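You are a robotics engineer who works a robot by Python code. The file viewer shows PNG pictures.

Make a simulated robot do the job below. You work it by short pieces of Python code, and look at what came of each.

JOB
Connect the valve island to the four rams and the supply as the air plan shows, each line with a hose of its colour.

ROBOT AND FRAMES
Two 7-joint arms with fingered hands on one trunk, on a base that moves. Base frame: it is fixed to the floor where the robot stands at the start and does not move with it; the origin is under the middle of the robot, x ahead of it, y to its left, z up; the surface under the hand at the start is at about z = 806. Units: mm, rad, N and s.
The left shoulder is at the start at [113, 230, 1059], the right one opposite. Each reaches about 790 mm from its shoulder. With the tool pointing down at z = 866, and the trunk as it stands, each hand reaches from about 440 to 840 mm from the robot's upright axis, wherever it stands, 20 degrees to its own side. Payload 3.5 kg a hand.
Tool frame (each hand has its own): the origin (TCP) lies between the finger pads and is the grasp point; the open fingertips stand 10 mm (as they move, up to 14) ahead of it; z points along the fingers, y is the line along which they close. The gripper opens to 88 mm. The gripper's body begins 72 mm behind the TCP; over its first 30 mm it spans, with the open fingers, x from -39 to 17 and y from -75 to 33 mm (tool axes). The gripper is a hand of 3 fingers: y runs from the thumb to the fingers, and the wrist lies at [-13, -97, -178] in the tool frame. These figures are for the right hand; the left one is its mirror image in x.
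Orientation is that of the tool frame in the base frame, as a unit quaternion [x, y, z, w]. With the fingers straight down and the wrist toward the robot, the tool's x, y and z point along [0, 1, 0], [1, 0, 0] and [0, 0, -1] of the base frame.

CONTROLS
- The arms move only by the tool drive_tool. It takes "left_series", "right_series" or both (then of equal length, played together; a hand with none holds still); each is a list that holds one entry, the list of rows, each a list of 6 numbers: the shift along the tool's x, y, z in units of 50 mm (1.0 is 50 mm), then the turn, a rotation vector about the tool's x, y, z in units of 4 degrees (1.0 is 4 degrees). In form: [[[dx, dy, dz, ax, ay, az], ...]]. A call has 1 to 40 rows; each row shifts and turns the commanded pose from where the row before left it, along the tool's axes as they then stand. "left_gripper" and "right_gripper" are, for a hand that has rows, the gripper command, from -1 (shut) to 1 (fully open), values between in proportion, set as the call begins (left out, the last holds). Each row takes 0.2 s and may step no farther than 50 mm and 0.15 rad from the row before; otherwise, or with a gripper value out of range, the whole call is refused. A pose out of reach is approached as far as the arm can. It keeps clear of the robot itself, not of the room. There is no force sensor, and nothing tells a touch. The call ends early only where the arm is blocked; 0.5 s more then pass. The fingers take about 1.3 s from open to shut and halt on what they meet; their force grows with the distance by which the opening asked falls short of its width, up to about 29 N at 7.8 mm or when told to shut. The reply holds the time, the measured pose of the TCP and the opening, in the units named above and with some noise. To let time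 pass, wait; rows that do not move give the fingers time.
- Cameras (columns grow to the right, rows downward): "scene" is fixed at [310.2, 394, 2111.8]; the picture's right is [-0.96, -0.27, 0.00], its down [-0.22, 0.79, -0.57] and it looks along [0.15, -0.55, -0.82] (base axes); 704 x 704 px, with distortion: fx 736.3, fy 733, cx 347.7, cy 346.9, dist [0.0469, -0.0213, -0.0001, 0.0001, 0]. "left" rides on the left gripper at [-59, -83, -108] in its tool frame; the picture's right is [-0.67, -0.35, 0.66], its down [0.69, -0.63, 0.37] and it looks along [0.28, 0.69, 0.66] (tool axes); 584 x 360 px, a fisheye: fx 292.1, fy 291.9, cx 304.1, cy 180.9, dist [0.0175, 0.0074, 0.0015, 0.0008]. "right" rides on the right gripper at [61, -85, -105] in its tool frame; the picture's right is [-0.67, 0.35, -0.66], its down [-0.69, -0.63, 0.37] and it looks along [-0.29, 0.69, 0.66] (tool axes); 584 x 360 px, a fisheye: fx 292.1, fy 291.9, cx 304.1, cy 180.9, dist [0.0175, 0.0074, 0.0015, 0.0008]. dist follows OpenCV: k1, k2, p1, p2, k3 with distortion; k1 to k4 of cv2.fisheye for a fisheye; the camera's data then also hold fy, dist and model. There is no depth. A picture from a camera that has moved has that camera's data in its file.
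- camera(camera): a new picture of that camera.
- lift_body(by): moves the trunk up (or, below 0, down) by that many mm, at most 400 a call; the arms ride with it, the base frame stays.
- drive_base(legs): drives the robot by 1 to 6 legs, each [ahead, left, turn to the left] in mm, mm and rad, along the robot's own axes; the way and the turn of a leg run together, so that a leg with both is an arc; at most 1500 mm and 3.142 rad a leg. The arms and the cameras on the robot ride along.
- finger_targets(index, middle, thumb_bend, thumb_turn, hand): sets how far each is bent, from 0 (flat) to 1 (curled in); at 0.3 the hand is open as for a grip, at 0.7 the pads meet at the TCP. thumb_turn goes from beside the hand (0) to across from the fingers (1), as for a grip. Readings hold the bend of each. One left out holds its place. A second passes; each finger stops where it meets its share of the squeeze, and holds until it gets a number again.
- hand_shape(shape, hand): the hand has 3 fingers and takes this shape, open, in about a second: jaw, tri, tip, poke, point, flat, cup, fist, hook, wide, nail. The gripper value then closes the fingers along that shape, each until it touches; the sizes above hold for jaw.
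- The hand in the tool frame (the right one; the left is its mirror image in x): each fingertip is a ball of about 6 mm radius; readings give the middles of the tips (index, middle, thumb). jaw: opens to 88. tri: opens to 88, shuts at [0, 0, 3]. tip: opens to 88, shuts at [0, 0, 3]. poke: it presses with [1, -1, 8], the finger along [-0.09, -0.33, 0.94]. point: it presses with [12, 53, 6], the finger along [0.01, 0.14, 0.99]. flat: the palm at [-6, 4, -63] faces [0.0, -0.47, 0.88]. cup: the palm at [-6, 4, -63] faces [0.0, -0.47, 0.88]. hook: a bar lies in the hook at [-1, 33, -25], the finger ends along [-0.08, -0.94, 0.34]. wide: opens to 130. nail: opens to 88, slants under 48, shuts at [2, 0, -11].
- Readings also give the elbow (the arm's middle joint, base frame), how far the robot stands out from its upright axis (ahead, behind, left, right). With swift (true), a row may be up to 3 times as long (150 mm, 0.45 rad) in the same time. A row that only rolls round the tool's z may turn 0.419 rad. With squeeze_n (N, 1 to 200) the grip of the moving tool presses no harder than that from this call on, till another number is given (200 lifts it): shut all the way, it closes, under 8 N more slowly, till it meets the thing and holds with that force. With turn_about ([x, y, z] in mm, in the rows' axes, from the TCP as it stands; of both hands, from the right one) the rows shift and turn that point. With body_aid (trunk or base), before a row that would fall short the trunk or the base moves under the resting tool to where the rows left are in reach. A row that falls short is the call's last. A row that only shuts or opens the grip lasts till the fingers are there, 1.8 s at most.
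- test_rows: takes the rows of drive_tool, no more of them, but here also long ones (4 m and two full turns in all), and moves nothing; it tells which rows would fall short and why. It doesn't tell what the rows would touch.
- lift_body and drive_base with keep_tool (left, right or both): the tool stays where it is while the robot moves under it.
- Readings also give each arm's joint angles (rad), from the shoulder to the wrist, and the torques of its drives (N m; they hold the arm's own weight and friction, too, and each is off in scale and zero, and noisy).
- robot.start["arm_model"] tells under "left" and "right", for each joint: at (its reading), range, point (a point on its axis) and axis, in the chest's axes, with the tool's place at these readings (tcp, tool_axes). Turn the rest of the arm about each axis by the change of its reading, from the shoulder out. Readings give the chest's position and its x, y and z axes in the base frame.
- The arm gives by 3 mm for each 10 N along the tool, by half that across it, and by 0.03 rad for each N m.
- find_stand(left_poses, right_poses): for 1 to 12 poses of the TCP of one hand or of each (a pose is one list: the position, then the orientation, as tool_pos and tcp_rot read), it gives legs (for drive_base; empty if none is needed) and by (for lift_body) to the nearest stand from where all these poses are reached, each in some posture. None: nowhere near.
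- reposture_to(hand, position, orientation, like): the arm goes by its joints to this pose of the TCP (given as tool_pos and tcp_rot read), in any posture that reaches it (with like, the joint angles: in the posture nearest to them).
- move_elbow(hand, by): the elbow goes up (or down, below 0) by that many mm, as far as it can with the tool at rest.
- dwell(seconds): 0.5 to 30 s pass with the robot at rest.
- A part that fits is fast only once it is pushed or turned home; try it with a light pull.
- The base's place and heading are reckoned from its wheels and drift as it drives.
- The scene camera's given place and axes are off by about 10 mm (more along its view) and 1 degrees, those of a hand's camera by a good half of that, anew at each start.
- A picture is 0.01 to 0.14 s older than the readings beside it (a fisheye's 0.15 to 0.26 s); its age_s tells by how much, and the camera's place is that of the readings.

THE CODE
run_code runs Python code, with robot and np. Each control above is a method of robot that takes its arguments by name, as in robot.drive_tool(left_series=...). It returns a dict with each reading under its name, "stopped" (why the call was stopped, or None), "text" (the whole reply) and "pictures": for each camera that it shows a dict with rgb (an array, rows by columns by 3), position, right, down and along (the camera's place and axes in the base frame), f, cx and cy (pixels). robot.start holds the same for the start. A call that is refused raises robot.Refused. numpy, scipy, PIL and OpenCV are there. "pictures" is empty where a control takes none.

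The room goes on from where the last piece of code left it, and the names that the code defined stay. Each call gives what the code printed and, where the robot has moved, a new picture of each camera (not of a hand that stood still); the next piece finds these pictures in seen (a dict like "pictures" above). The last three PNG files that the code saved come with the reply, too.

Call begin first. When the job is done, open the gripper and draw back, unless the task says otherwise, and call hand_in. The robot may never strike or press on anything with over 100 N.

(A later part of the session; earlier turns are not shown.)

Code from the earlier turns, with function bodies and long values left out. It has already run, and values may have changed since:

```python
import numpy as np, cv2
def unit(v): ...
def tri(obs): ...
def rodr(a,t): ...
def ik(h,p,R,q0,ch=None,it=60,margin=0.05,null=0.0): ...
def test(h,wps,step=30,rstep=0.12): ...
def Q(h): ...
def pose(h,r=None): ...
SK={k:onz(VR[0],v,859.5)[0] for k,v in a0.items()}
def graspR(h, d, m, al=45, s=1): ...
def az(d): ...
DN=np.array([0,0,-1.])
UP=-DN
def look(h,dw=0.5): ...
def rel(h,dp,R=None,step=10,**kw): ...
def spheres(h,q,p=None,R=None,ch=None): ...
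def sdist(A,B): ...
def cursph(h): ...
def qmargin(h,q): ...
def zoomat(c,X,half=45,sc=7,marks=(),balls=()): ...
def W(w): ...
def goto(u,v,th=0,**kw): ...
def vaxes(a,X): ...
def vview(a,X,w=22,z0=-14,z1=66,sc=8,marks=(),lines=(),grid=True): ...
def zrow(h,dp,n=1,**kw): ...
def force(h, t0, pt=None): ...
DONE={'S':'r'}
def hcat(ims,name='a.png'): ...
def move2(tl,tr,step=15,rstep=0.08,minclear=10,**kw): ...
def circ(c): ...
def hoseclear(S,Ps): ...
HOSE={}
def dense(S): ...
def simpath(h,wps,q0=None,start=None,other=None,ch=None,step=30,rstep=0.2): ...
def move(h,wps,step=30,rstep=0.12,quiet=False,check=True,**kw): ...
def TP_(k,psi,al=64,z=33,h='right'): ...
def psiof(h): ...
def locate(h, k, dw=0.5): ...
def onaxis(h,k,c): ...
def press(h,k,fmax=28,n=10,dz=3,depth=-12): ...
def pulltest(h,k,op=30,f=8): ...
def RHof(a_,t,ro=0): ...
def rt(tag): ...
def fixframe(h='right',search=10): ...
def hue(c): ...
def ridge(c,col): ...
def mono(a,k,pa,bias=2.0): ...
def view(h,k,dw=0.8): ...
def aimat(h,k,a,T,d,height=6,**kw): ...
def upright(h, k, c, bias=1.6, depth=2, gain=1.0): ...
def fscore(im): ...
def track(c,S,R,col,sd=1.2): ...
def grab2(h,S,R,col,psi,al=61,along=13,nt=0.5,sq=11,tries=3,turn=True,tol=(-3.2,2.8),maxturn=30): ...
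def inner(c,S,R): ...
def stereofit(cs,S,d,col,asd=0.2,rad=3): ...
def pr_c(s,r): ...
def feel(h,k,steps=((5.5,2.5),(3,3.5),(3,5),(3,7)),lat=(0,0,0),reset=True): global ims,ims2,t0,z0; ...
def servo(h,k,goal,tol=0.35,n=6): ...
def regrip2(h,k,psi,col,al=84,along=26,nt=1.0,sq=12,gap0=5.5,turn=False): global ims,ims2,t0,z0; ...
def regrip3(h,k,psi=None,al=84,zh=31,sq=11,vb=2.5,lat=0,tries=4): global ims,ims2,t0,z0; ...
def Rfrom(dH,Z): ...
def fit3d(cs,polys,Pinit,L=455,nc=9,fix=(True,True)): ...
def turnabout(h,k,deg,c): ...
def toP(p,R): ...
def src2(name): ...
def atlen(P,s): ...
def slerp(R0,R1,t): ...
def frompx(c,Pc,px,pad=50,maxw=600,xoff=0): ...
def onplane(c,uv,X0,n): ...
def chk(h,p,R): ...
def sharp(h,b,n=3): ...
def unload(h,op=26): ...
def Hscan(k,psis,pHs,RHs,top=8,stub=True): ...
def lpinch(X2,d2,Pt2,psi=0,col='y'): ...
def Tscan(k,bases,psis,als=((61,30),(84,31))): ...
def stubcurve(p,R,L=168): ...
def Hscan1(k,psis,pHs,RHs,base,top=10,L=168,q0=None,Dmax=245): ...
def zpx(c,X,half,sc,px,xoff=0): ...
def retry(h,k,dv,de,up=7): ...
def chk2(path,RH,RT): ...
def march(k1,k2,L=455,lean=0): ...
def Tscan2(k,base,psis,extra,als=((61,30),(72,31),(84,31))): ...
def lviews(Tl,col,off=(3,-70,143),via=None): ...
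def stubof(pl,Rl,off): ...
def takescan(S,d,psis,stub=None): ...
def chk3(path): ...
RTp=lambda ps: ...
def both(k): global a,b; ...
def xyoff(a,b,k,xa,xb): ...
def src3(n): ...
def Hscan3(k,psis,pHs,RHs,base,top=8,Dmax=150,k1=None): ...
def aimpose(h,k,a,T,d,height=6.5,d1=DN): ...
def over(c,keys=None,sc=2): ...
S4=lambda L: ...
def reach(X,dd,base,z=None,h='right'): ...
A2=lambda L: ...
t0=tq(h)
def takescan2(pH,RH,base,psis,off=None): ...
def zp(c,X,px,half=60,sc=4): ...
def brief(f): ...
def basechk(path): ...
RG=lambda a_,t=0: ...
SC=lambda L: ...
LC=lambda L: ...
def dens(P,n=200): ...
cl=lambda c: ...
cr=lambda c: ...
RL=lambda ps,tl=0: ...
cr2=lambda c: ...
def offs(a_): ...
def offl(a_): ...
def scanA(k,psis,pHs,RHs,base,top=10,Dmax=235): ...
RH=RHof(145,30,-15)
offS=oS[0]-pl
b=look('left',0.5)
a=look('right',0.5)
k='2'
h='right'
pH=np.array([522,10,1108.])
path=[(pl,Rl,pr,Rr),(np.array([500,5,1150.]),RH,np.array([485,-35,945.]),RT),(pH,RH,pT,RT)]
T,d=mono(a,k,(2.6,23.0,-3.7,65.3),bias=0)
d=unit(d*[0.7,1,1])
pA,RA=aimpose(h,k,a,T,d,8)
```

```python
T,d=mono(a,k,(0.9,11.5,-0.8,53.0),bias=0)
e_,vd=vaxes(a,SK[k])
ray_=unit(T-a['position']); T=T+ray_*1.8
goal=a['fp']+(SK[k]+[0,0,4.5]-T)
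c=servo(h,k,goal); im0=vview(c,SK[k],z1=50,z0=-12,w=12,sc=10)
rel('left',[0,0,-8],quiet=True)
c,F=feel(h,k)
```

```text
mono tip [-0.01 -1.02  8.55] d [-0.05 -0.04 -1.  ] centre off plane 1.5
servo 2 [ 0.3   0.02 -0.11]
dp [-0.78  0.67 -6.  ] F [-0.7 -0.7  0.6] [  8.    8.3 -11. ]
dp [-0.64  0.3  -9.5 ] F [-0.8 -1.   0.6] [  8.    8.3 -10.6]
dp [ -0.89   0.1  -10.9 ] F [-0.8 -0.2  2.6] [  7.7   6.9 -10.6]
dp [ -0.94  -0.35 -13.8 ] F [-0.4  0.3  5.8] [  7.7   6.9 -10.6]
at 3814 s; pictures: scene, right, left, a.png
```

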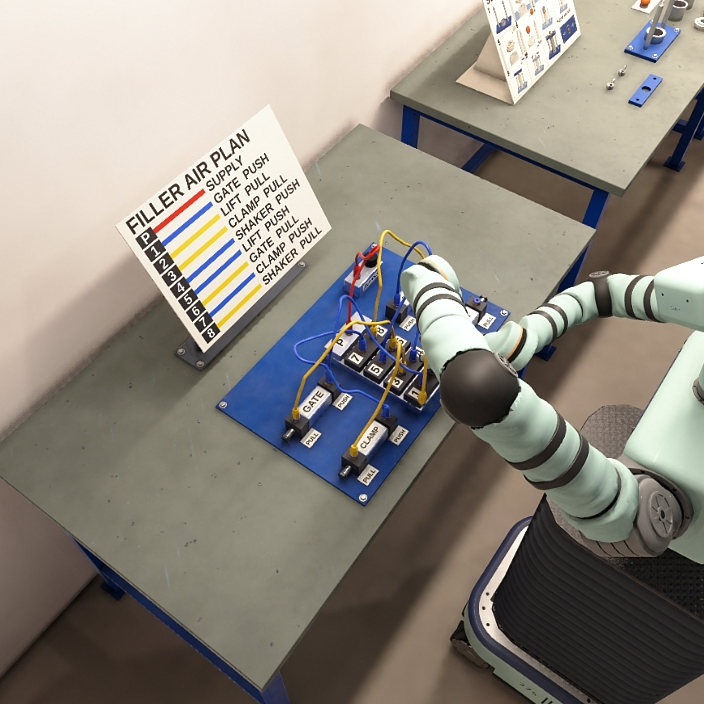

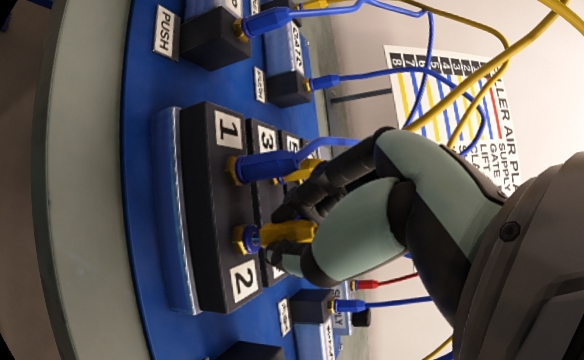

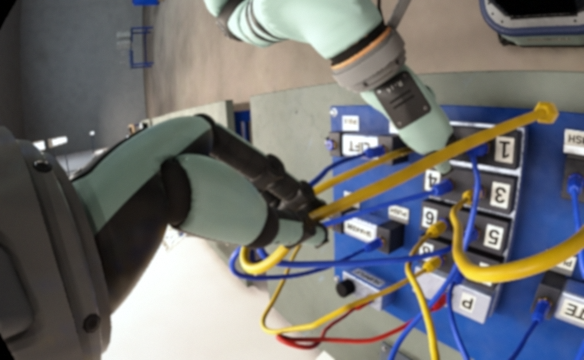

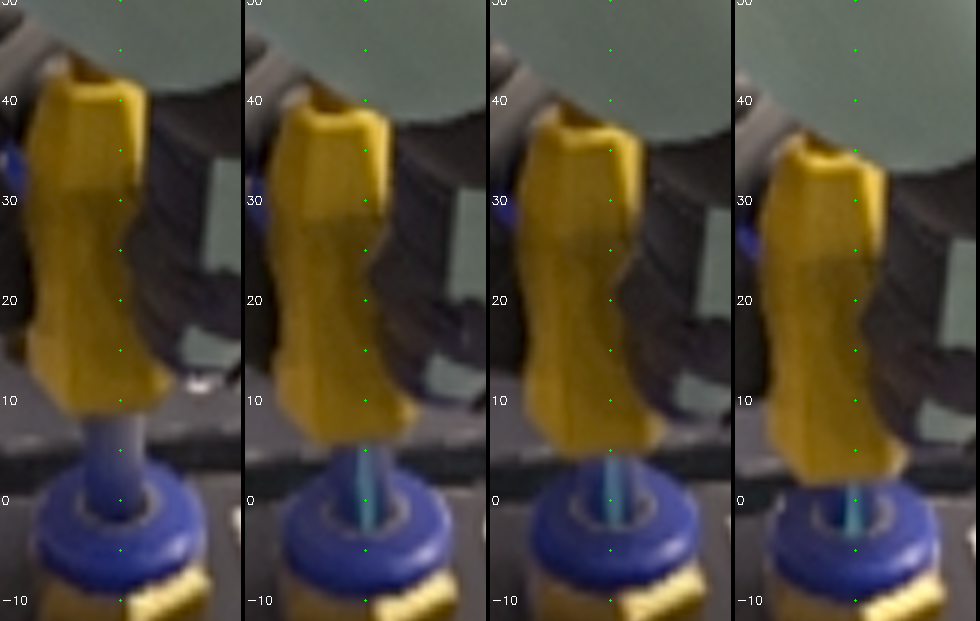

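```python
c,F=feel(h,k,steps=((1.0,7),(1.5,7)),lat=2.0*e_,reset=False); i1=vview(c,SK[k],z1=50,z0=-12,w=14,sc=10)
c=unload(h,op=23); i2=vview(c,SK[k],z1=50,z0=-12,w=14,sc=10)
hcat([i1,i2]); print(psiof(h),pose('left')[0])
for ps in (-45,-52,-58):
  for al in (74,80):
    pR,RR=TP_(k,ps,al,30.5); q,e,er=ik('right',pR,RR,Q('right'),it=60,null=0.2); S_=spheres('right',q,pR,RR); print(ps,al,'m %.2f other %.0f'%(qmargin('right',q),sdist(S_,cursph('left'))),min([(round(hoseclear(dense(S_),[v])),kk) for kk,v in HOSE.items()]),'stub %.0f'%hoseclear(dense(S_),[stubof(*pose('left'),offS)]))
```

```text
dp [ -0.21  -0.29 -13.7 ] F [1.3 1.  5. ] [  8.8   6.9 -11.1]
dp [ -0.14  -0.48 -15.  ] F [0.4 0.9 7.3] [  7.9   6.9 -11.1]
-50.10547440115223 [ 522.24    8.49 1091.6 ]
-45 74 m 0.59 other 33 (12, '1') stub 56
-45 80 m 0.62 other 29 (14, '1') stub 60
-52 74 m 0.60 other 32 (14, '3') stub 51
-52 80 m 0.61 other 28 (14, '3') stub 56
-58 74 m 0.61 other 31 (14, '3') stub 46
-58 80 m 0.62 other 27 (15, '3') stub 52
at 3825 s; pictures: scene, right, a.png
```

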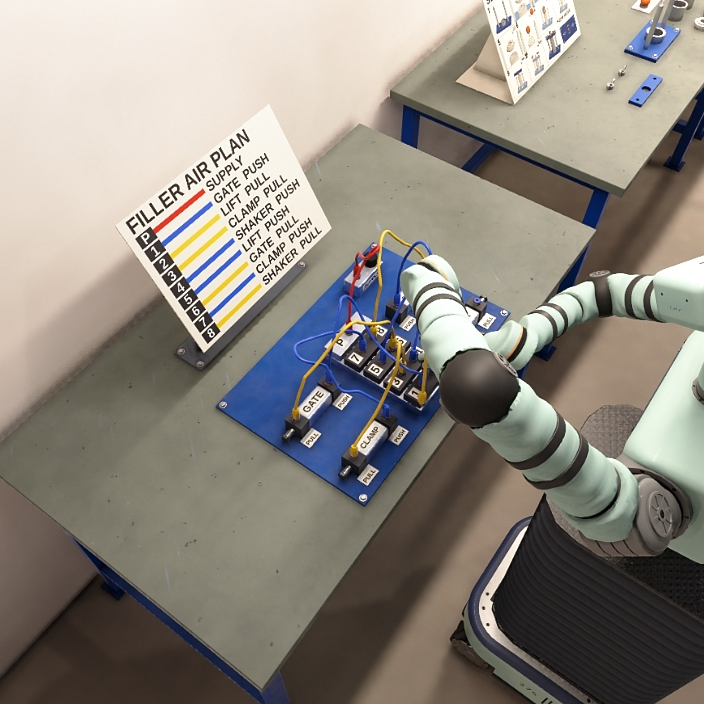

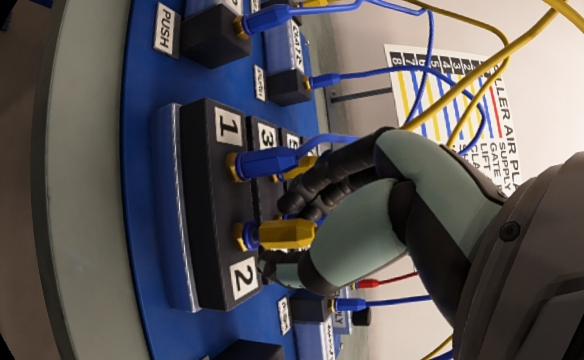

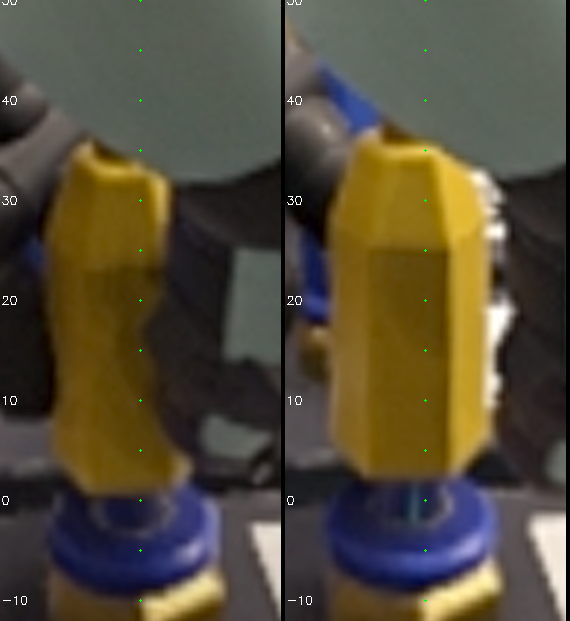

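```python
rel('left',[3,6,0],quiet=True)
c,F=regrip3(h,k,-52,al=79,zh=30.5,sq=12,vb=1.8,lat=0)
print(F,c['fp']+c['fR']@circ(c)-SK[k],vaxes(c,SK[k]))
hcat([vview(c,SK[k],z1=56,z0=-14,w=18,sc=10)])
```

```text
shut dp [ 0.1  -0.28  0.1 ] F [ 0.  -0.8  1. ] [  7.4   9.    3.3  -6.7   7.5   3.4  -0.3 -10.5   2.1]
[ 0.02 -0.84  0.97] [ 1.53  0.61 30.  ] (array([-0.09, -1.  , -0.  ]), array([ 1.  , -0.09,  0.  ]))
at 3831 s; pictures: scene, right, left, a.png
```

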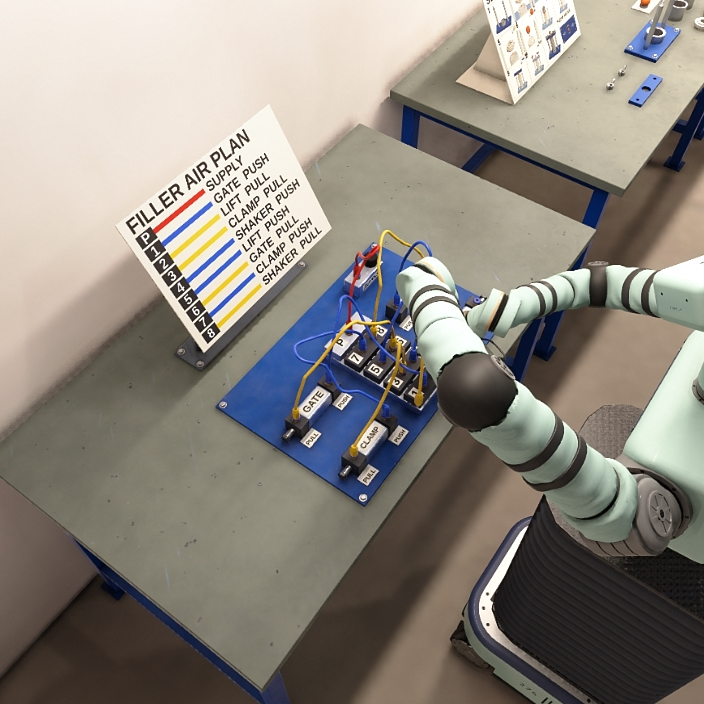

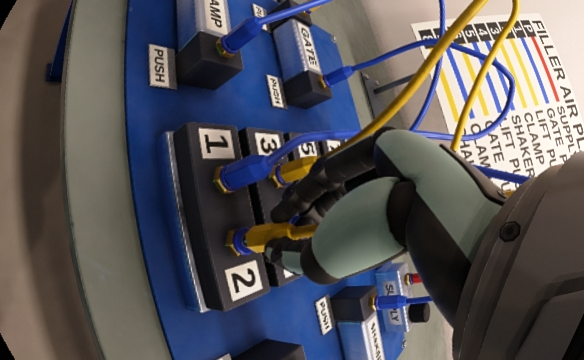

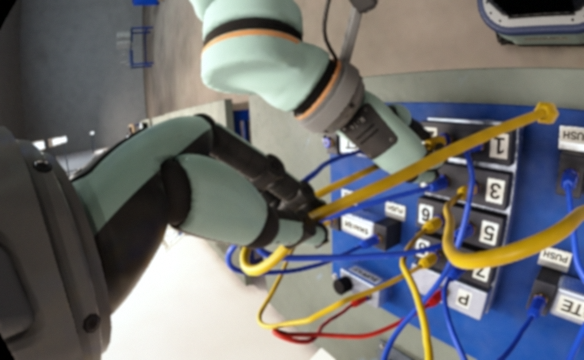

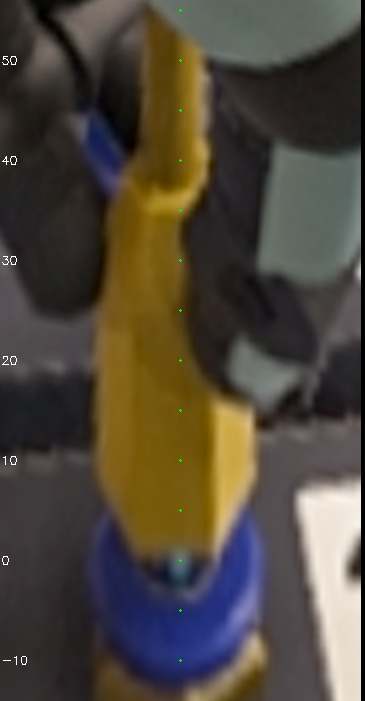

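```python
e_,v_=vaxes(c,SK[k])
zrow(h,-2.2*v_+0.7*e_,3)
c=locate(h,k); print(c['tips'].ravel(),c['fp']+c['fR']@circ(c)-SK[k],force(h,t0))
hcat([vview(c,SK[k],z1=56,z0=-14,w=18,sc=10)])
```

```text
[  7.4   9.    3.3  -6.7   7.5   3.4  -0.3 -10.5   2.1] [-0.37  1.2  28.82] [ 1.4  -0.03 -0.55]
at 3833 s; pictures: scene, a.png
```

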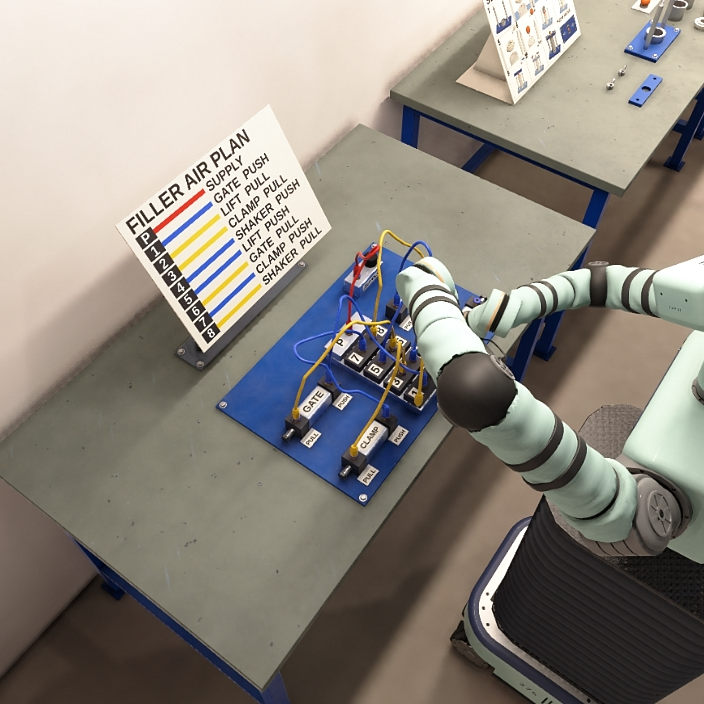

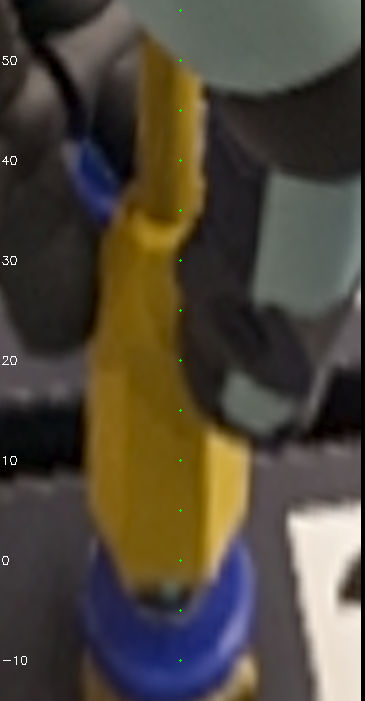

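```python
ims=[];ims2=[]
i0=vview(c,SK[k],z1=56,z0=-14,w=18,sc=9)
out=press(h,k,fmax=20,depth=-9)
c=locate(h,k); hcat([i0,vview(c,SK[k],z1=56,z0=-14,w=18,sc=9)])
```

```text
press ['-1.4/5N(2,-1)', '-2.7/8N(2,-0)', '-3.2/12N(1,-1)', '-6.2/10N(1,-0)', '-8.4/14N(0,-1)', '-13.7/13N(0,-2)']
pressed dp [ -0.58  -0.75 -13.7 ] F [-0.1 -2.2 12.6] [  6.7   7.5   2.9  -7.5   6.3   1.6  -1.5 -11.    2.2]
at 3841 s; pictures: scene, right, a.png
```

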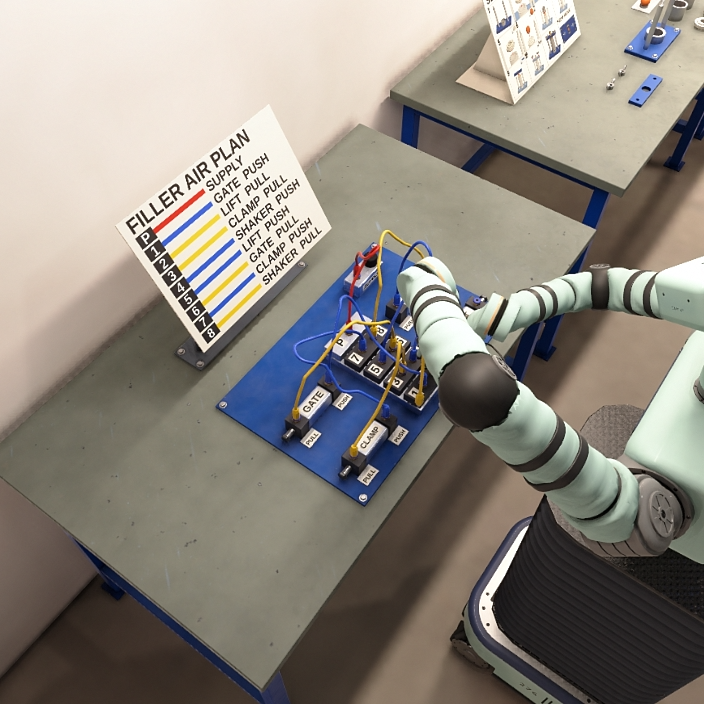

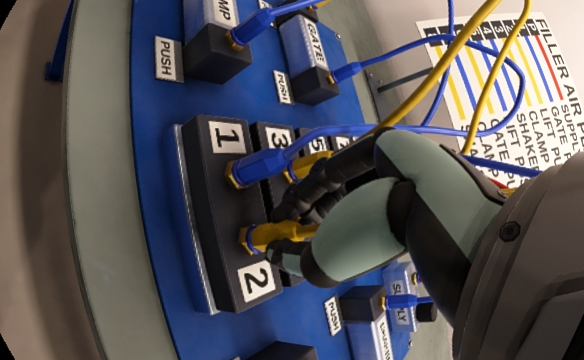

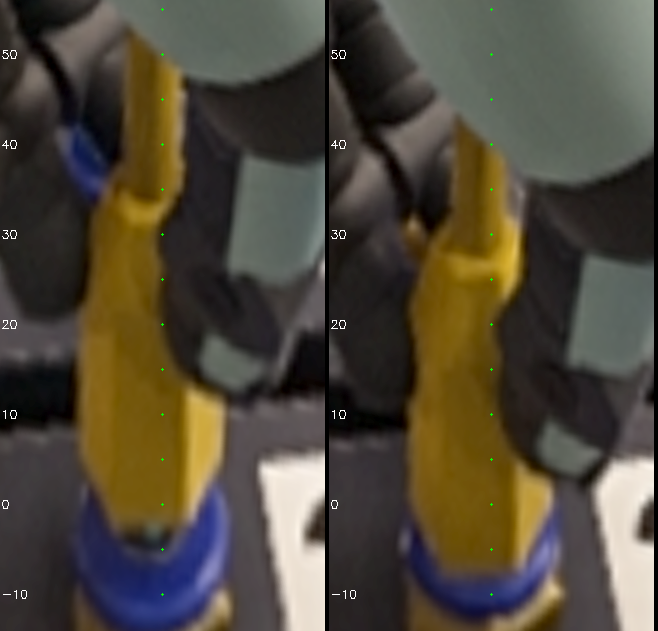

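```python
ims=[];ims2=[]
out=pulltest(h,k,op=23,f=6)
c=locate(h,k); i0=vview(c,SK[k],z1=46,z0=-16,w=14,sc=10)
psi=-52; p,R=pose(h)
R1=graspR(h,DN,az(psi),70,1); R2=graspR(h,DN,az(psi+8),50,1)
wps=[(p+[-14,0,12],R1),(SK[k]+[-48,4,50],R2)]
print(simpath(h,wps)); hcat([i0])
```

```text
pull ['-0.9N', '2.7/-6.6N']
pull dp [-1.47 -0.65 -8.9 ] F [ 0.6 -0.9 -7.1] [ 7.  10.   4.2 -7.   6.7  3.2 -0.2 -9.9  1.5]
open dp [ -0.9   -1.61 -10.9 ] F [0.3 0.  0.2] [  7.4  17.1   4.5  -7.2  18.5   3.   -1.4 -18.6   3.5]
{'err': 0.0, 'margin': 0.4, 'env': 40.0, 'other': 51.66, 'hose': 13.48, 'q': array([ 1.  ,  0.42, -1.11,  2.11,  0.86, -2.2 ,  1.17])}
at 3847 s; pictures: scene, right, a.png
```

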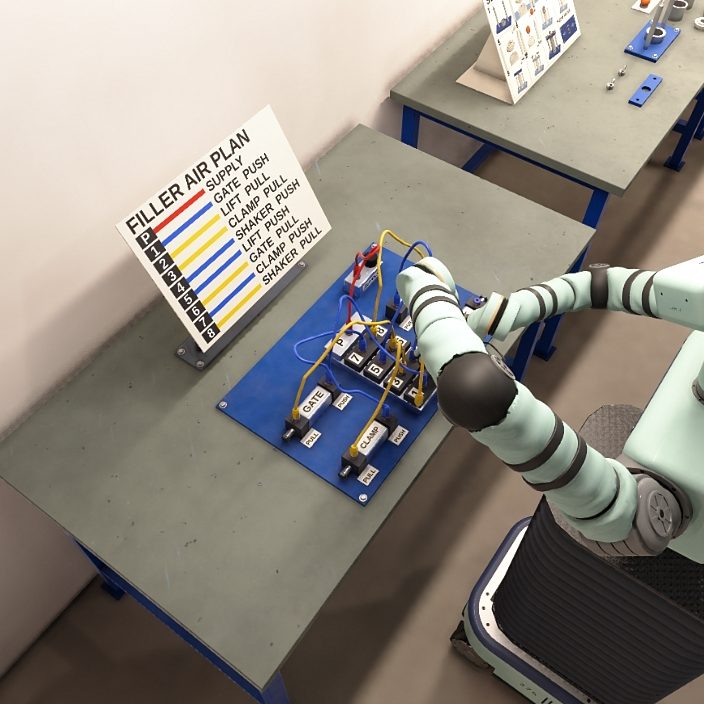

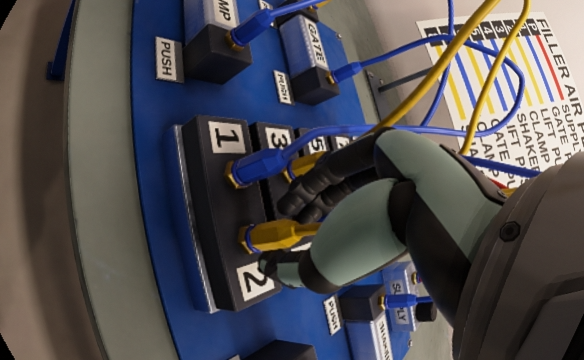

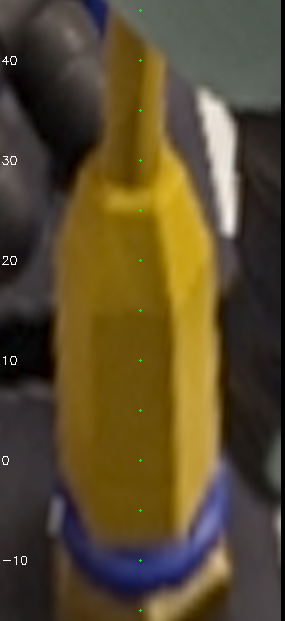

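```python
DONE['2']='y'
R1=graspR(h,DN,az(psi),74,1)
wps=[(p+[-1,1,24],R1),(p+[-1,1,30]+az(150)*22,graspR(h,DN,az(psi),66,1)),(SK[k]+[-55,8,52],R2)]
print(simpath(h,wps))
move(h,wps,step=7)
c=locate(h,k); c2=sharp(h,c,2); hcat([vview(c2,SK[kk],z1=40,z0=-16,w=13,sc=11) for kk in ('2','1','4','3')]); print(look('left',0.5)['tips'].ravel())
```

```text
{'err': 0.0, 'margin': 0.39, 'env': 52.27, 'other': 32.27, 'hose': 13.68, 'q': array([ 1.05,  0.43, -1.15,  2.12,  0.91, -2.24,  1.25])}
right at [450.41 -18.1  913.8 ] err [-0.28  2.24  0.23] rot 0.4 w 21.3 margin 0.38
[-7.9  4.4  3.9  7.4  3.8  3.2 -1.  -6.1  4.3]
at 3853 s; pictures: scene, right, a.png
```

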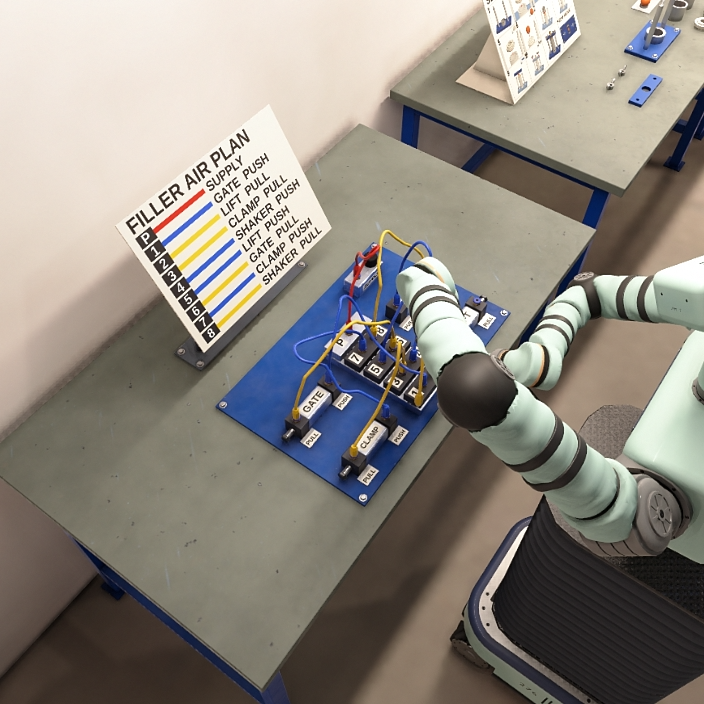

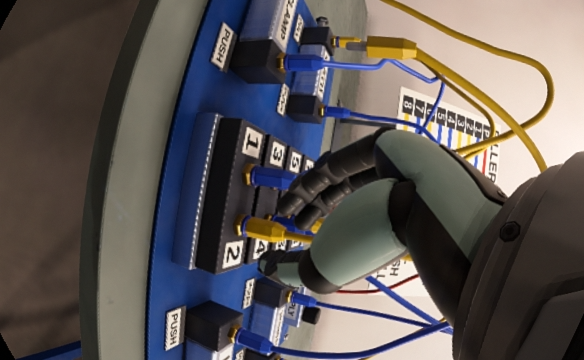

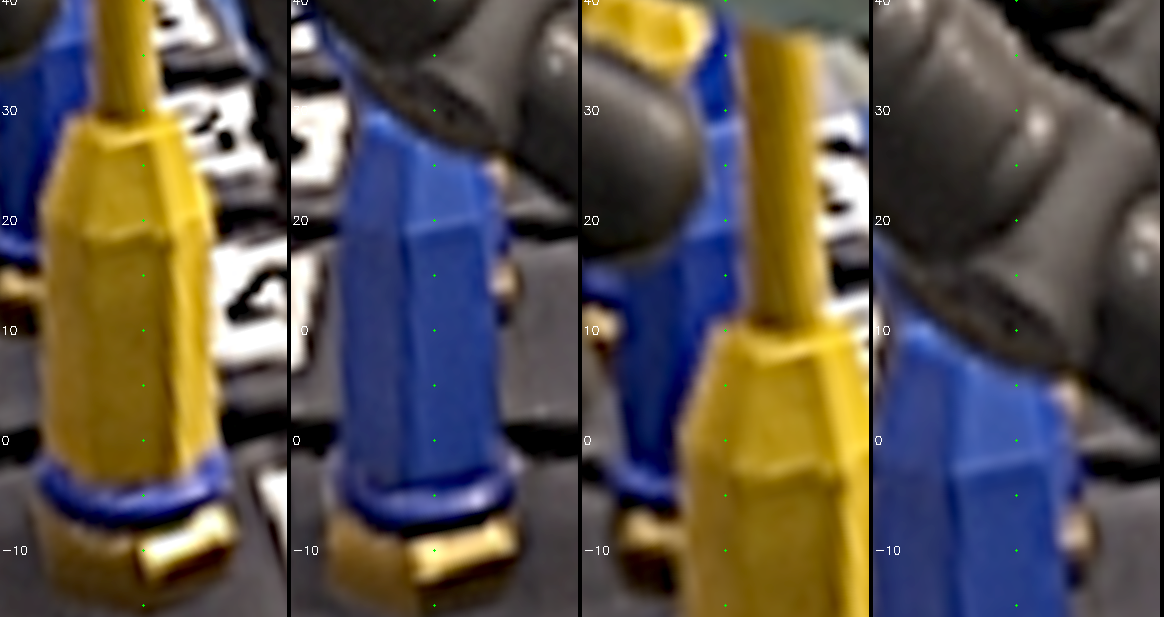

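```python
k='Ll'
for base in [(0,-100),(20,-160)]:
    print(base); Tscan2(k,base,[-20,0,20,35],{},als=((61,30),(80,31)))
    Hscan3(k,[0,20,35],[(u,v,z) for u in (490,510,530) for v in (-175,-155) for z in (1010,)],[(240,25,0),(255,25,0),(270,25,0),(255,25,-20),(240,25,-20),(255,15,0)],base,k1='2',Dmax=156,top=6)
```

```text
(0, -100)
Ll -20  | al61 m0.52  | al80 m0.73 
Ll 0  | al61 m0.63  | al80 m0.88 
Ll 20  | al61 m0.81  | al80 m0.66 
Ll 35  | al61 m0.67  | al80 m0.52 
4.12 20 [ 530. -155. 1010.] (255, 15, 0) m 0.61 other 73 61 D 148 D1 175 (45, '5') [489. 144.]
4.12 35 [ 530. -155. 1010.] (255, 15, 0) m 0.61 other 80 61 D 148 D1 175 (45, '5') [489. 144.]
4.12 35 [ 490. -155. 1010.] (270, 25, 0) m 0.60 other 74 59 D 152 D1 174 (48, '5') [484. 102.]
4.12 35 [ 510. -155. 1010.] (255, 15, 0) m 0.59 other 78 58 D 149 D1 173 (49, '5') [470. 136.]
4.12 35 [ 510. -155. 1010.] (270, 25, 0) m 0.60 other 60 58 D 149 D1 173 (44, '5') [503. 115.]
4.11 20 [ 530. -155. 1010.] (255, 25, 0) m 0.62 other 61 57 D 148 D1 175 (45, '5') [500. 114.]
(20, -160)
Ll -20  | al61 m0.48  | al80 m0.66 
Ll 0  | al61 m0.57  | al80 m0.80 
Ll 20  | al61 m0.72  | al80 m0.75 
Ll 35  | al61 m0.77  | al80 m0.60 
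4.12 20 [ 530. -155. 1010.] (255, 15, 0) m 0.59 other 73 61 D 148 D1 175 (45, '5') [489. 144.]
4.12 35 [ 530. -155. 1010.] (255, 15, 0) m 0.59 other 80 61 D 148 D1 175 (45, '5') [489. 144.]
4.12 35 [ 490. -155. 1010.] (270, 25, 0) m 0.53 other 74 59 D 152 D1 174 (48, '5') [484. 102.]
4.12 35 [ 510. -155. 1010.] (255, 15, 0) m 0.59 other 78 58 D 149 D1 173 (49, '5') [470. 136.]
4.12 35 [ 510. -155. 1010.] (270, 25, 0) m 0.54 other 60 58 D 149 D1 173 (44, '5') [503. 115.]
4.11 20 [ 530. -155. 1010.] (255, 25, 0) m 0.57 other 61 57 D 148 D1 175 (45, '5') [500. 114.]
at 3853 s; pictures: none, as the robot has not moved
```

```python
p,R=pose(h); move(h,[(p+[-8,-45,14],graspR(h,DN,az(-35),56,1))],step=10)
goto(-15,-110,keep_tool='both'); _=fixframe('right')
pl,Rl=pose('left'); pr,Rr=pose('right')
wr=[(np.array([440,-160,945.]),RTp(-18)),(np.array([445,-270,965.]),RTp(0)),(np.array([455,-335,985.]),RTp(12))]
print(simpath('right',wr),test('right',wr)[:60])
offS1=offS.copy()
def offs(a_): return rodr(UP,np.radians(a_-145))@offS1
Hp=[(np.array([490,-10,1092.]),(175,30,-15)),(np.array([470,-50,1090.]),(205,30,-15)),(np.array([475,-95,1085.]),(232,28,-10)),(np.array([500,-135,1075.]),(255,25,-5))]
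for p_,r_ in Hp:
    offS=offs(r_[0]); chk3([(p_,RHof(*r_),wr[-1][0],wr[-1][1])]); print('   D2 %.0f'%np.linalg.norm(p_-SK['2']-[0,0,30]),(p_+offS).round(0))
```

```text
right at [441.93 -65.49 927.3 ] err [-0.85 -2.53 -0.5 ] rot 0.5 w 21.3 margin 0.19
base (array([ -13.23, -114.87]), np.float64(-0.026889586693678212)) None
right refine [] [0. 0. 0.] None
frame moved by [0. 0. 0.]
{'err': 0.0, 'margin': 0.27, 'env': 79.79, 'other': 109.52, 'hose': 65.47, 'q': array([ 0.82,  1.4 , -0.65,  2.01,  2.2 , -1.06, -1.04])} every row is in reach
right fingertips at the last pose, as 
[ 490.  -10. 1092.] [ 455. -335.  985.] e 0 0 m 0.37 0.51 other 247 (60, '5') (192, '5') D 340 stub 289
   D2 202 [394.  30. 969.]
[ 470.  -50. 1090.] [ 455. -335.  985.] e 12 0 m 0.05 0.51 other 205 (53, '5') (192, '5') D 299 stub 222
   D2 203 [367. -64. 967.]
[ 475.  -95. 1085.] [ 455. -335.  985.] e 34 0 m 0.05 0.51 other 176 (47, '5') (192, '5') D 255 stub 141
   D2 207 [ 390. -154.  962.]
[ 500. -135. 1075.] [ 455. -335.  985.] e 0 0 m 0.69 0.51 other 113 (51, '4') (192, '5') D 218 stub 76
   D2 212 [ 444. -223.  952.]
at 3858 s; pictures: scene, right
```

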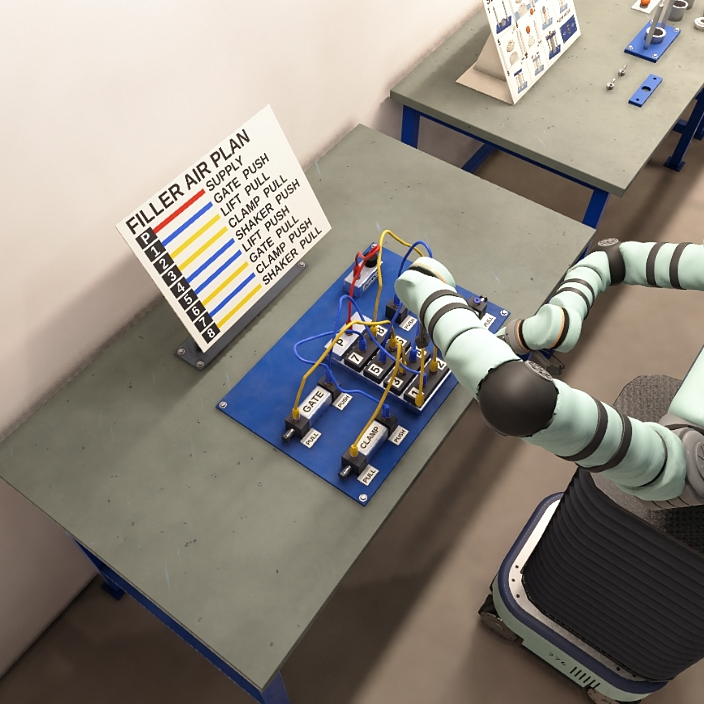

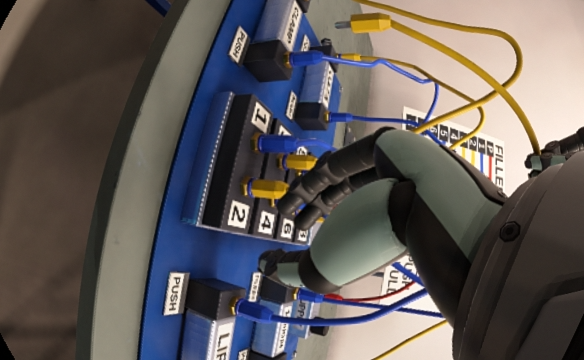

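```python
move('right',wr,step=16,grip=W(32),squeeze_n=200)
print(Q('left').round(2),np.round(robot.start['arm_model']['left']['range'],2).tolist())
for t_,ro in [(30,-15),(30,0),(30,15),(20,0),(20,15),(10,0),(35,25)]:
    wl=[(p_,RHof(r_[0],t_,ro)) for p_,r_ in Hp[:-1]]+[(Hp[-1][0],RHof(255,25,0))]
    o_=simpath('left',wl); print(t_,ro,o_,test('left',wl)[:50])
```

```text
right at [ 456.08 -337.6   985.1 ] err [ 1.08 -2.6   0.1 ] rot 0.3 w 30.1 margin 0.50
[ 2.36  1.08 -2.24  1.7  -0.55  0.81  0.99] [[-1.15, 2.97], [-0.4, 2.57], [-2.57, 2.57], [0.03, 2.51], [-2.86, 2.86], [-2.86, 2.86], [-3.0, 3.0]]
30 -15 {'err': 165.78, 'margin': 0.03, 'env': 221.21, 'other': 115.29, 'hose': 44.94, 'q': array([ 2.2 , -0.21, -2.54,  0.2 , -1.22,  1.72,  2.97])} left hand would fall short: row 15, 16, 17, 18 (ro
30 0 {'err': 166.87, 'margin': 0.03, 'env': 221.21, 'other': 115.29, 'hose': 47.23, 'q': array([ 2.22, -0.2 , -2.54,  0.25, -1.2 ,  1.7 ,  2.97])} every row is in reach
left fingertips at the last 
30 15 {'err': 0.0, 'margin': 0.1, 'env': 221.21, 'other': 115.29, 'hose': 50.16, 'q': array([ 2.32,  0.46, -1.85,  1.61,  1.88, -1.49,  1.67])} every row is in reach
left fingertips at the last 
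20 0 {'err': 167.72, 'margin': 0.03, 'env': 221.21, 'other': 115.29, 'hose': 47.33, 'q': array([ 2.24, -0.18, -2.54,  0.28, -1.18,  1.69,  2.97])} left hand would fall short: row 14, 15, 16, 17, 18
20 15 {'err': 0.01, 'margin': 0.08, 'env': 221.21, 'other': 115.29, 'hose': 49.88, 'q': array([ 2.44,  0.41, -2.01,  1.61,  1.94, -1.3 ,  1.61])} every row is in reach
left fingertips at the last 
10 0 {'err': 168.37, 'margin': 0.03, 'env': 221.21, 'other': 115.29, 'hose': 47.46, 'q': array([ 2.25, -0.17, -2.54,  0.3 , -1.16,  1.68,  2.97])} left hand would fall short: row 15, 16, 17, 18, 19
35 25 {'err': 0.0, 'margin': 0.2, 'env': 221.21, 'other': 115.29, 'hose': 49.91, 'q': array([ 2.16,  0.49, -1.65,  1.62,  1.83, -1.72,  1.73])} every row is in reach
left fingertips at the last
at 3863 s; pictures: scene, right
```

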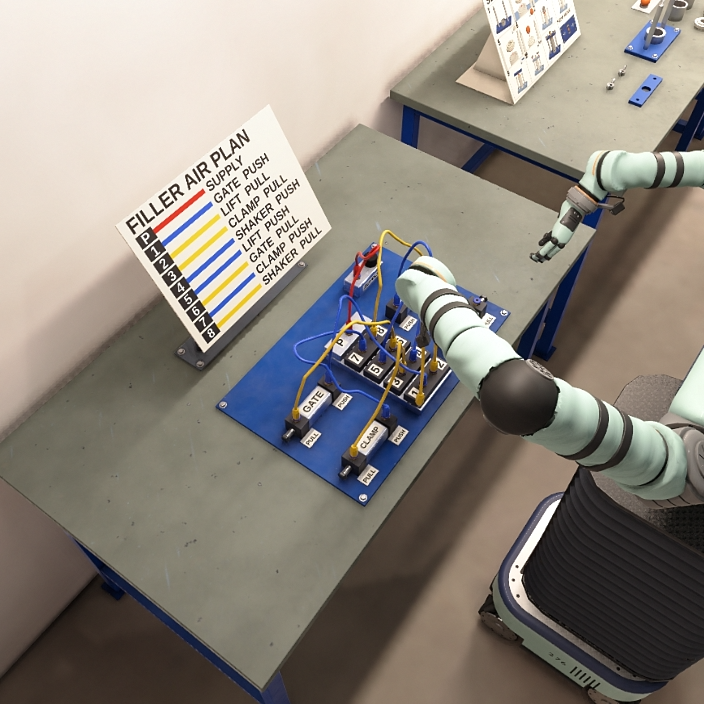

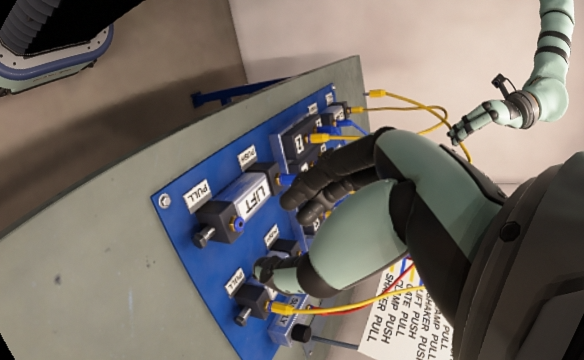

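```python
def qtrace(h_,wps,n=4):
    q=Q(h_); p0,R0=pose(h_)
    for p1,R1 in wps:
        for t in np.linspace(0,1,n+1)[1:]:
            q,e,er=ik(h_,p0+(p1-p0)*t,slerp(R0,R1,t),q,it=40,null=0.2)
        print('  ',p1,q.round(2),'e %.0f m %.2f'%(e,qmargin(h_,q))); p0,R0=p1,R1
for t_,ro in [(35,25),(35,15),(40,10)]:
    wl=[(np.array([510,5,1092.]),RHof(150,t_,5)),(np.array([495,-5,1092.]),RHof(160,t_,ro))]+[(p_,RHof(r_[0],t_,ro)) for p_,r_ in Hp[:-1]]+[(Hp[-1][0],RHof(255,25,0))]
    print(t_,ro,test('left',wl)[:150]); qtrace('left',wl)
```

```text
35 25 every row is in reach
left fingertips at the last pose, as now bent (base frame): [[331.0, -576.0, 1068.0], [338.0, -564.0, 1074.0], [326.0, -565.0, 1
   [ 510.    5. 1092.] [ 1.61  1.22 -1.27  1.66 -0.99  1.12  1.08] e 0 m 0.85
   [ 495.   -5. 1092.] [ 1.37  1.19 -1.05  1.65 -0.82  1.14  0.98] e 0 m 0.87
   [ 490.  -10. 1092.] [ 1.36  1.3  -1.08  1.89 -0.86  0.72  1.39] e 0 m 0.63
   [ 470.  -50. 1090.] [ 2.09  1.27 -1.9   2.29  0.37 -0.48  1.2 ] e 0 m 0.22
   [ 475.  -95. 1085.] [ 1.66  0.87 -1.29  2.27  0.98 -1.63  1.39] e 0 m 0.25
   [ 500. -135. 1075.] [ 2.05  0.49 -1.53  1.62  1.8  -1.86  1.76] e 0 m 0.90
35 15 every row is in reach
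left fingertips at the last pose, as now bent (base frame): [[331.0, -576.0, 1068.0], [338.0, -564.0, 1074.0], [326.0, -565.0, 1
   [ 510.    5. 1092.] [ 1.61  1.22 -1.27  1.66 -0.99  1.12  1.08] e 0 m 0.85
   [ 495.   -5. 1092.] [ 1.45  1.24 -1.12  1.75 -0.96  1.    1.21] e 0 m 0.76
   [ 490.  -10. 1092.] [ 1.54  1.33 -1.23  1.96 -1.13  0.65  1.74] e 0 m 0.55
   [ 470.  -50. 1090.] [ 1.08  0.82 -0.54  2.25 -2.73  1.55  2.63] e 0 m 0.14
   [ 475.  -95. 1085.] [ 1.51  0.78 -0.89  2.03 -2.81  1.8   2.95] e 39 m 0.05
   [ 500. -135. 1075.] [ 1.89  0.34 -1.15  1.19 -2.81  2.21  2.95] e 51 m 0.05
40 10 every row is in reach
left fingertips at the last pose, as now bent (base frame): [[331.0, -576.0, 1068.0], [338.0, -564.0, 1074.0], [326.0, -565.0, 1
   [ 510.    5. 1092.] [ 1.57  1.25 -1.25  1.72 -0.96  1.02  1.04] e 0 m 0.80
   [ 495.   -5. 1092.] [ 1.48  1.29 -1.15  1.86 -1.03  0.85  1.31] e 0 m 0.66
   [ 490.  -10. 1092.] [ 1.63  1.36 -1.33  2.05 -1.36  0.55  1.98] e 0 m 0.46
   [ 470.  -50. 1090.] [ 1.21  0.88 -0.7   2.27 -2.81  1.59  2.72] e 0 m 0.05
   [ 475.  -95. 1085.] [ 1.68  0.75 -1.04  1.97 -2.81  1.9   2.95] e 39 m 0.05
   [ 500. -135. 1075.] [ 1.89  0.34 -1.15  1.19 -2.81  2.21  2.95] e 51 m 0.05
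at 3863 s; pictures: scene
```

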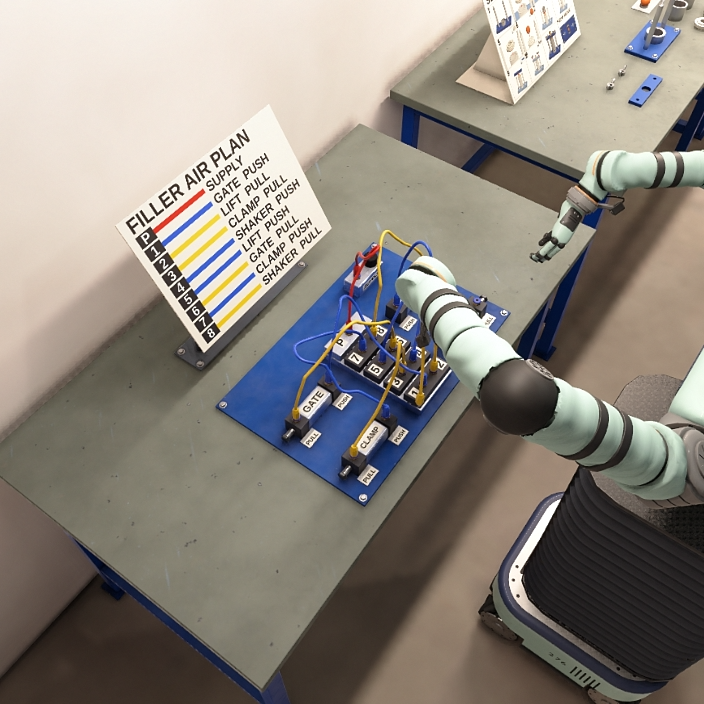

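```python
t_,ro=30,20
wl=[(np.array([510,5,1092.]),RHof(150,t_,5)),(np.array([490,-10,1092.]),RHof(175,t_,ro)),(np.array([475,-50,1090.]),RHof(205,t_,ro)),(np.array([480,-95,1085.]),RHof(232,t_,12)),(Hp[-1][0],RHof(255,25,0))]
print(test('left',wl)[:80])
for i in range(3):
    move('left',[wl[i]],step=7,rstep=0.06); print(Q('left').round(2),test('left',wl[i+1:])[:60])
b=look('left',1.0); a=look('right',0.5); print(b['tips'].ravel())
```

```text
every row is in reach
left fingertips at the last pose, as now bent (base frame)
left at [ 510.58    6.31 1092.  ] err [0.58 1.31 0.  ] rot 0.3 w 0.3 margin 0.51
[ 2.16  1.16 -2.05  1.61 -0.4   1.03  0.74] every row is in reach
left fingertips at the last pose, as n
left at [ 489.01  -10.32 1091.9 ] err [-0.99 -0.32 -0.1 ] rot 0.4 w 0.3 margin 0.57
[ 2.1   1.31 -1.99  1.89 -0.13  0.58  0.96] every row is in reach
left fingertips at the last pose, as n
left at [ 475.21  -48.8  1091.  ] err [0.21 1.2  1.  ] rot 0.2 w 0.3 margin 0.28
[ 2.38  1.16 -2.2   2.24  0.29 -0.37  1.47] every row is in reach
left fingertips at the last pose, as n
[-7.9  4.4  3.9  7.   2.4  4.  -1.  -6.1  4.3]
at 3873 s; pictures: scene, left
```

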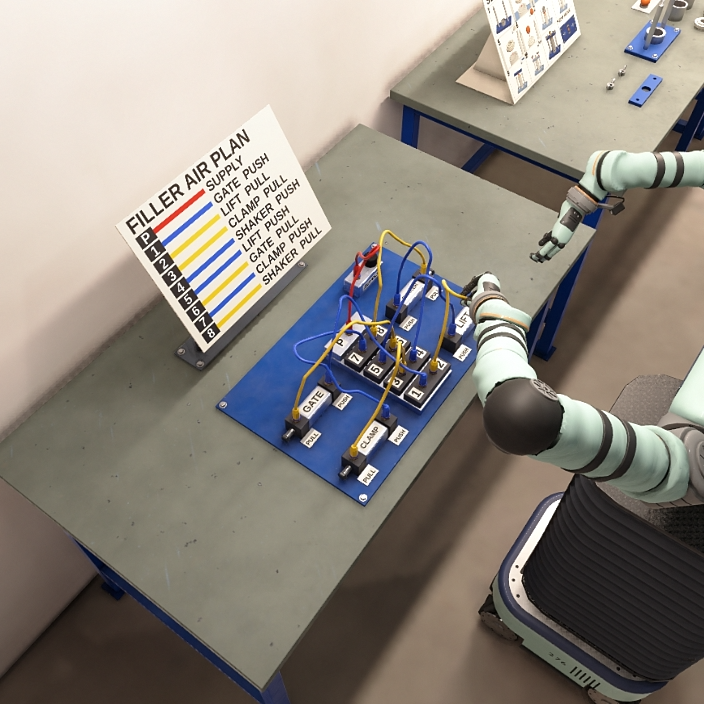

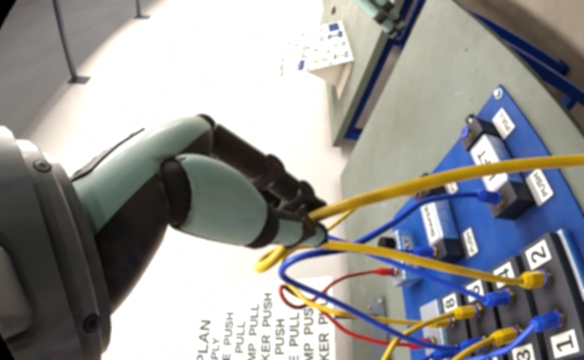

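```python
for i in range(3,5):
    move('left',[wl[i]],step=7,rstep=0.06); print(Q('left').round(2))
b=look('left',2.0); a=look('right',0.5); print(b['tips'].ravel())
Tl=pose('left')[0]+offs(255)
hcat([zoomat(a,Tl,80,3),zoomat(b,Tl,80,3)])
```

```text
left at [ 481.09  -94.93 1085.2 ] err [1.09 0.07 0.2 ] rot 0.4 w 0.3 margin 0.39
[ 2.57  0.69 -2.17  2.12  1.15 -0.95  1.72]
left at [ 500.69 -136.08 1074.1 ] err [ 0.69 -1.08 -0.9 ] rot 0.3 w 0.3 margin 0.44
[ 2.53  0.38 -2.11  1.63  1.97 -1.18  1.58]
[-7.9  4.4  3.9  6.8  4.   3.5 -1.  -6.1  4.3]
at 3881 s; pictures: scene, left, a.png
```

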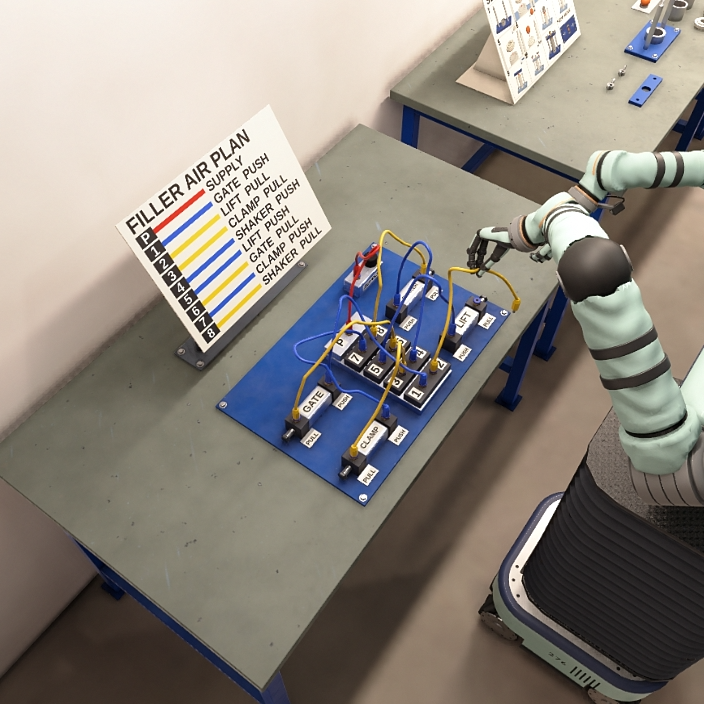

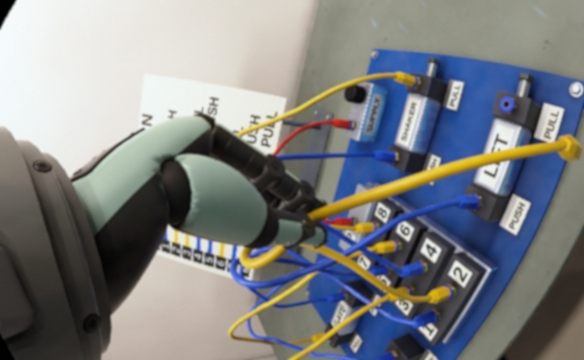

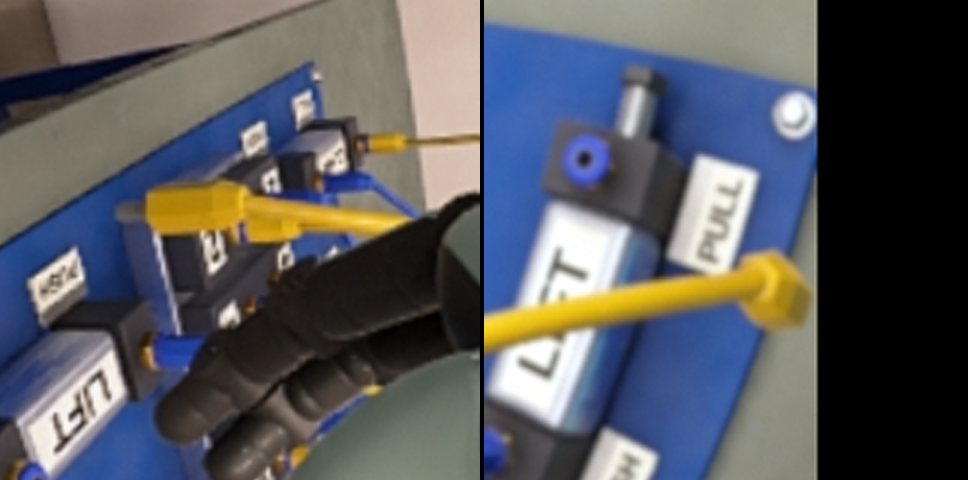

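```python
o=tri([(a,zp(a,Tl,(245,207),80,3)),(b,zp(b,Tl,(275,282),80,3))]); print(o)
move('right',[(np.array([415,-290,975.]),RTp(20))],step=12); a2=look('right',1.0)
hcat([zoomat(a,o[0],60,4),zoomat(a2,o[0],60,4)]); Tl2=o[0]
pl,Rl=pose('left'); offS=o[0]-pl; print(offS)
takescan(o[0]+30*DN,DN,[-10,5,20,35],stubof(pl,Rl,offS))
```

```text
(array([ 435.26, -218.62,  951.63]), array([-0.56, -1.55, -1.03, -0.56]))
right at [ 413.9  -289.34  975.4 ] err [-1.1   0.66  0.4 ] rot 0.4 w 30.1 margin 0.36
[ -65.37  -82.41 -122.47]
-10 e 0.0 m 0.24 other 25 stub 10 hoses 96 env 91
5 e 0.0 m 0.33 other 36 stub 10 hoses 104 env 93
20 e 0.0 m 0.44 other 47 stub 10 hoses 109 env 89
35 e 0.0 m 0.58 other 59 stub 10 hoses 115 env 86
at 3884 s; pictures: scene, right, a.png
```

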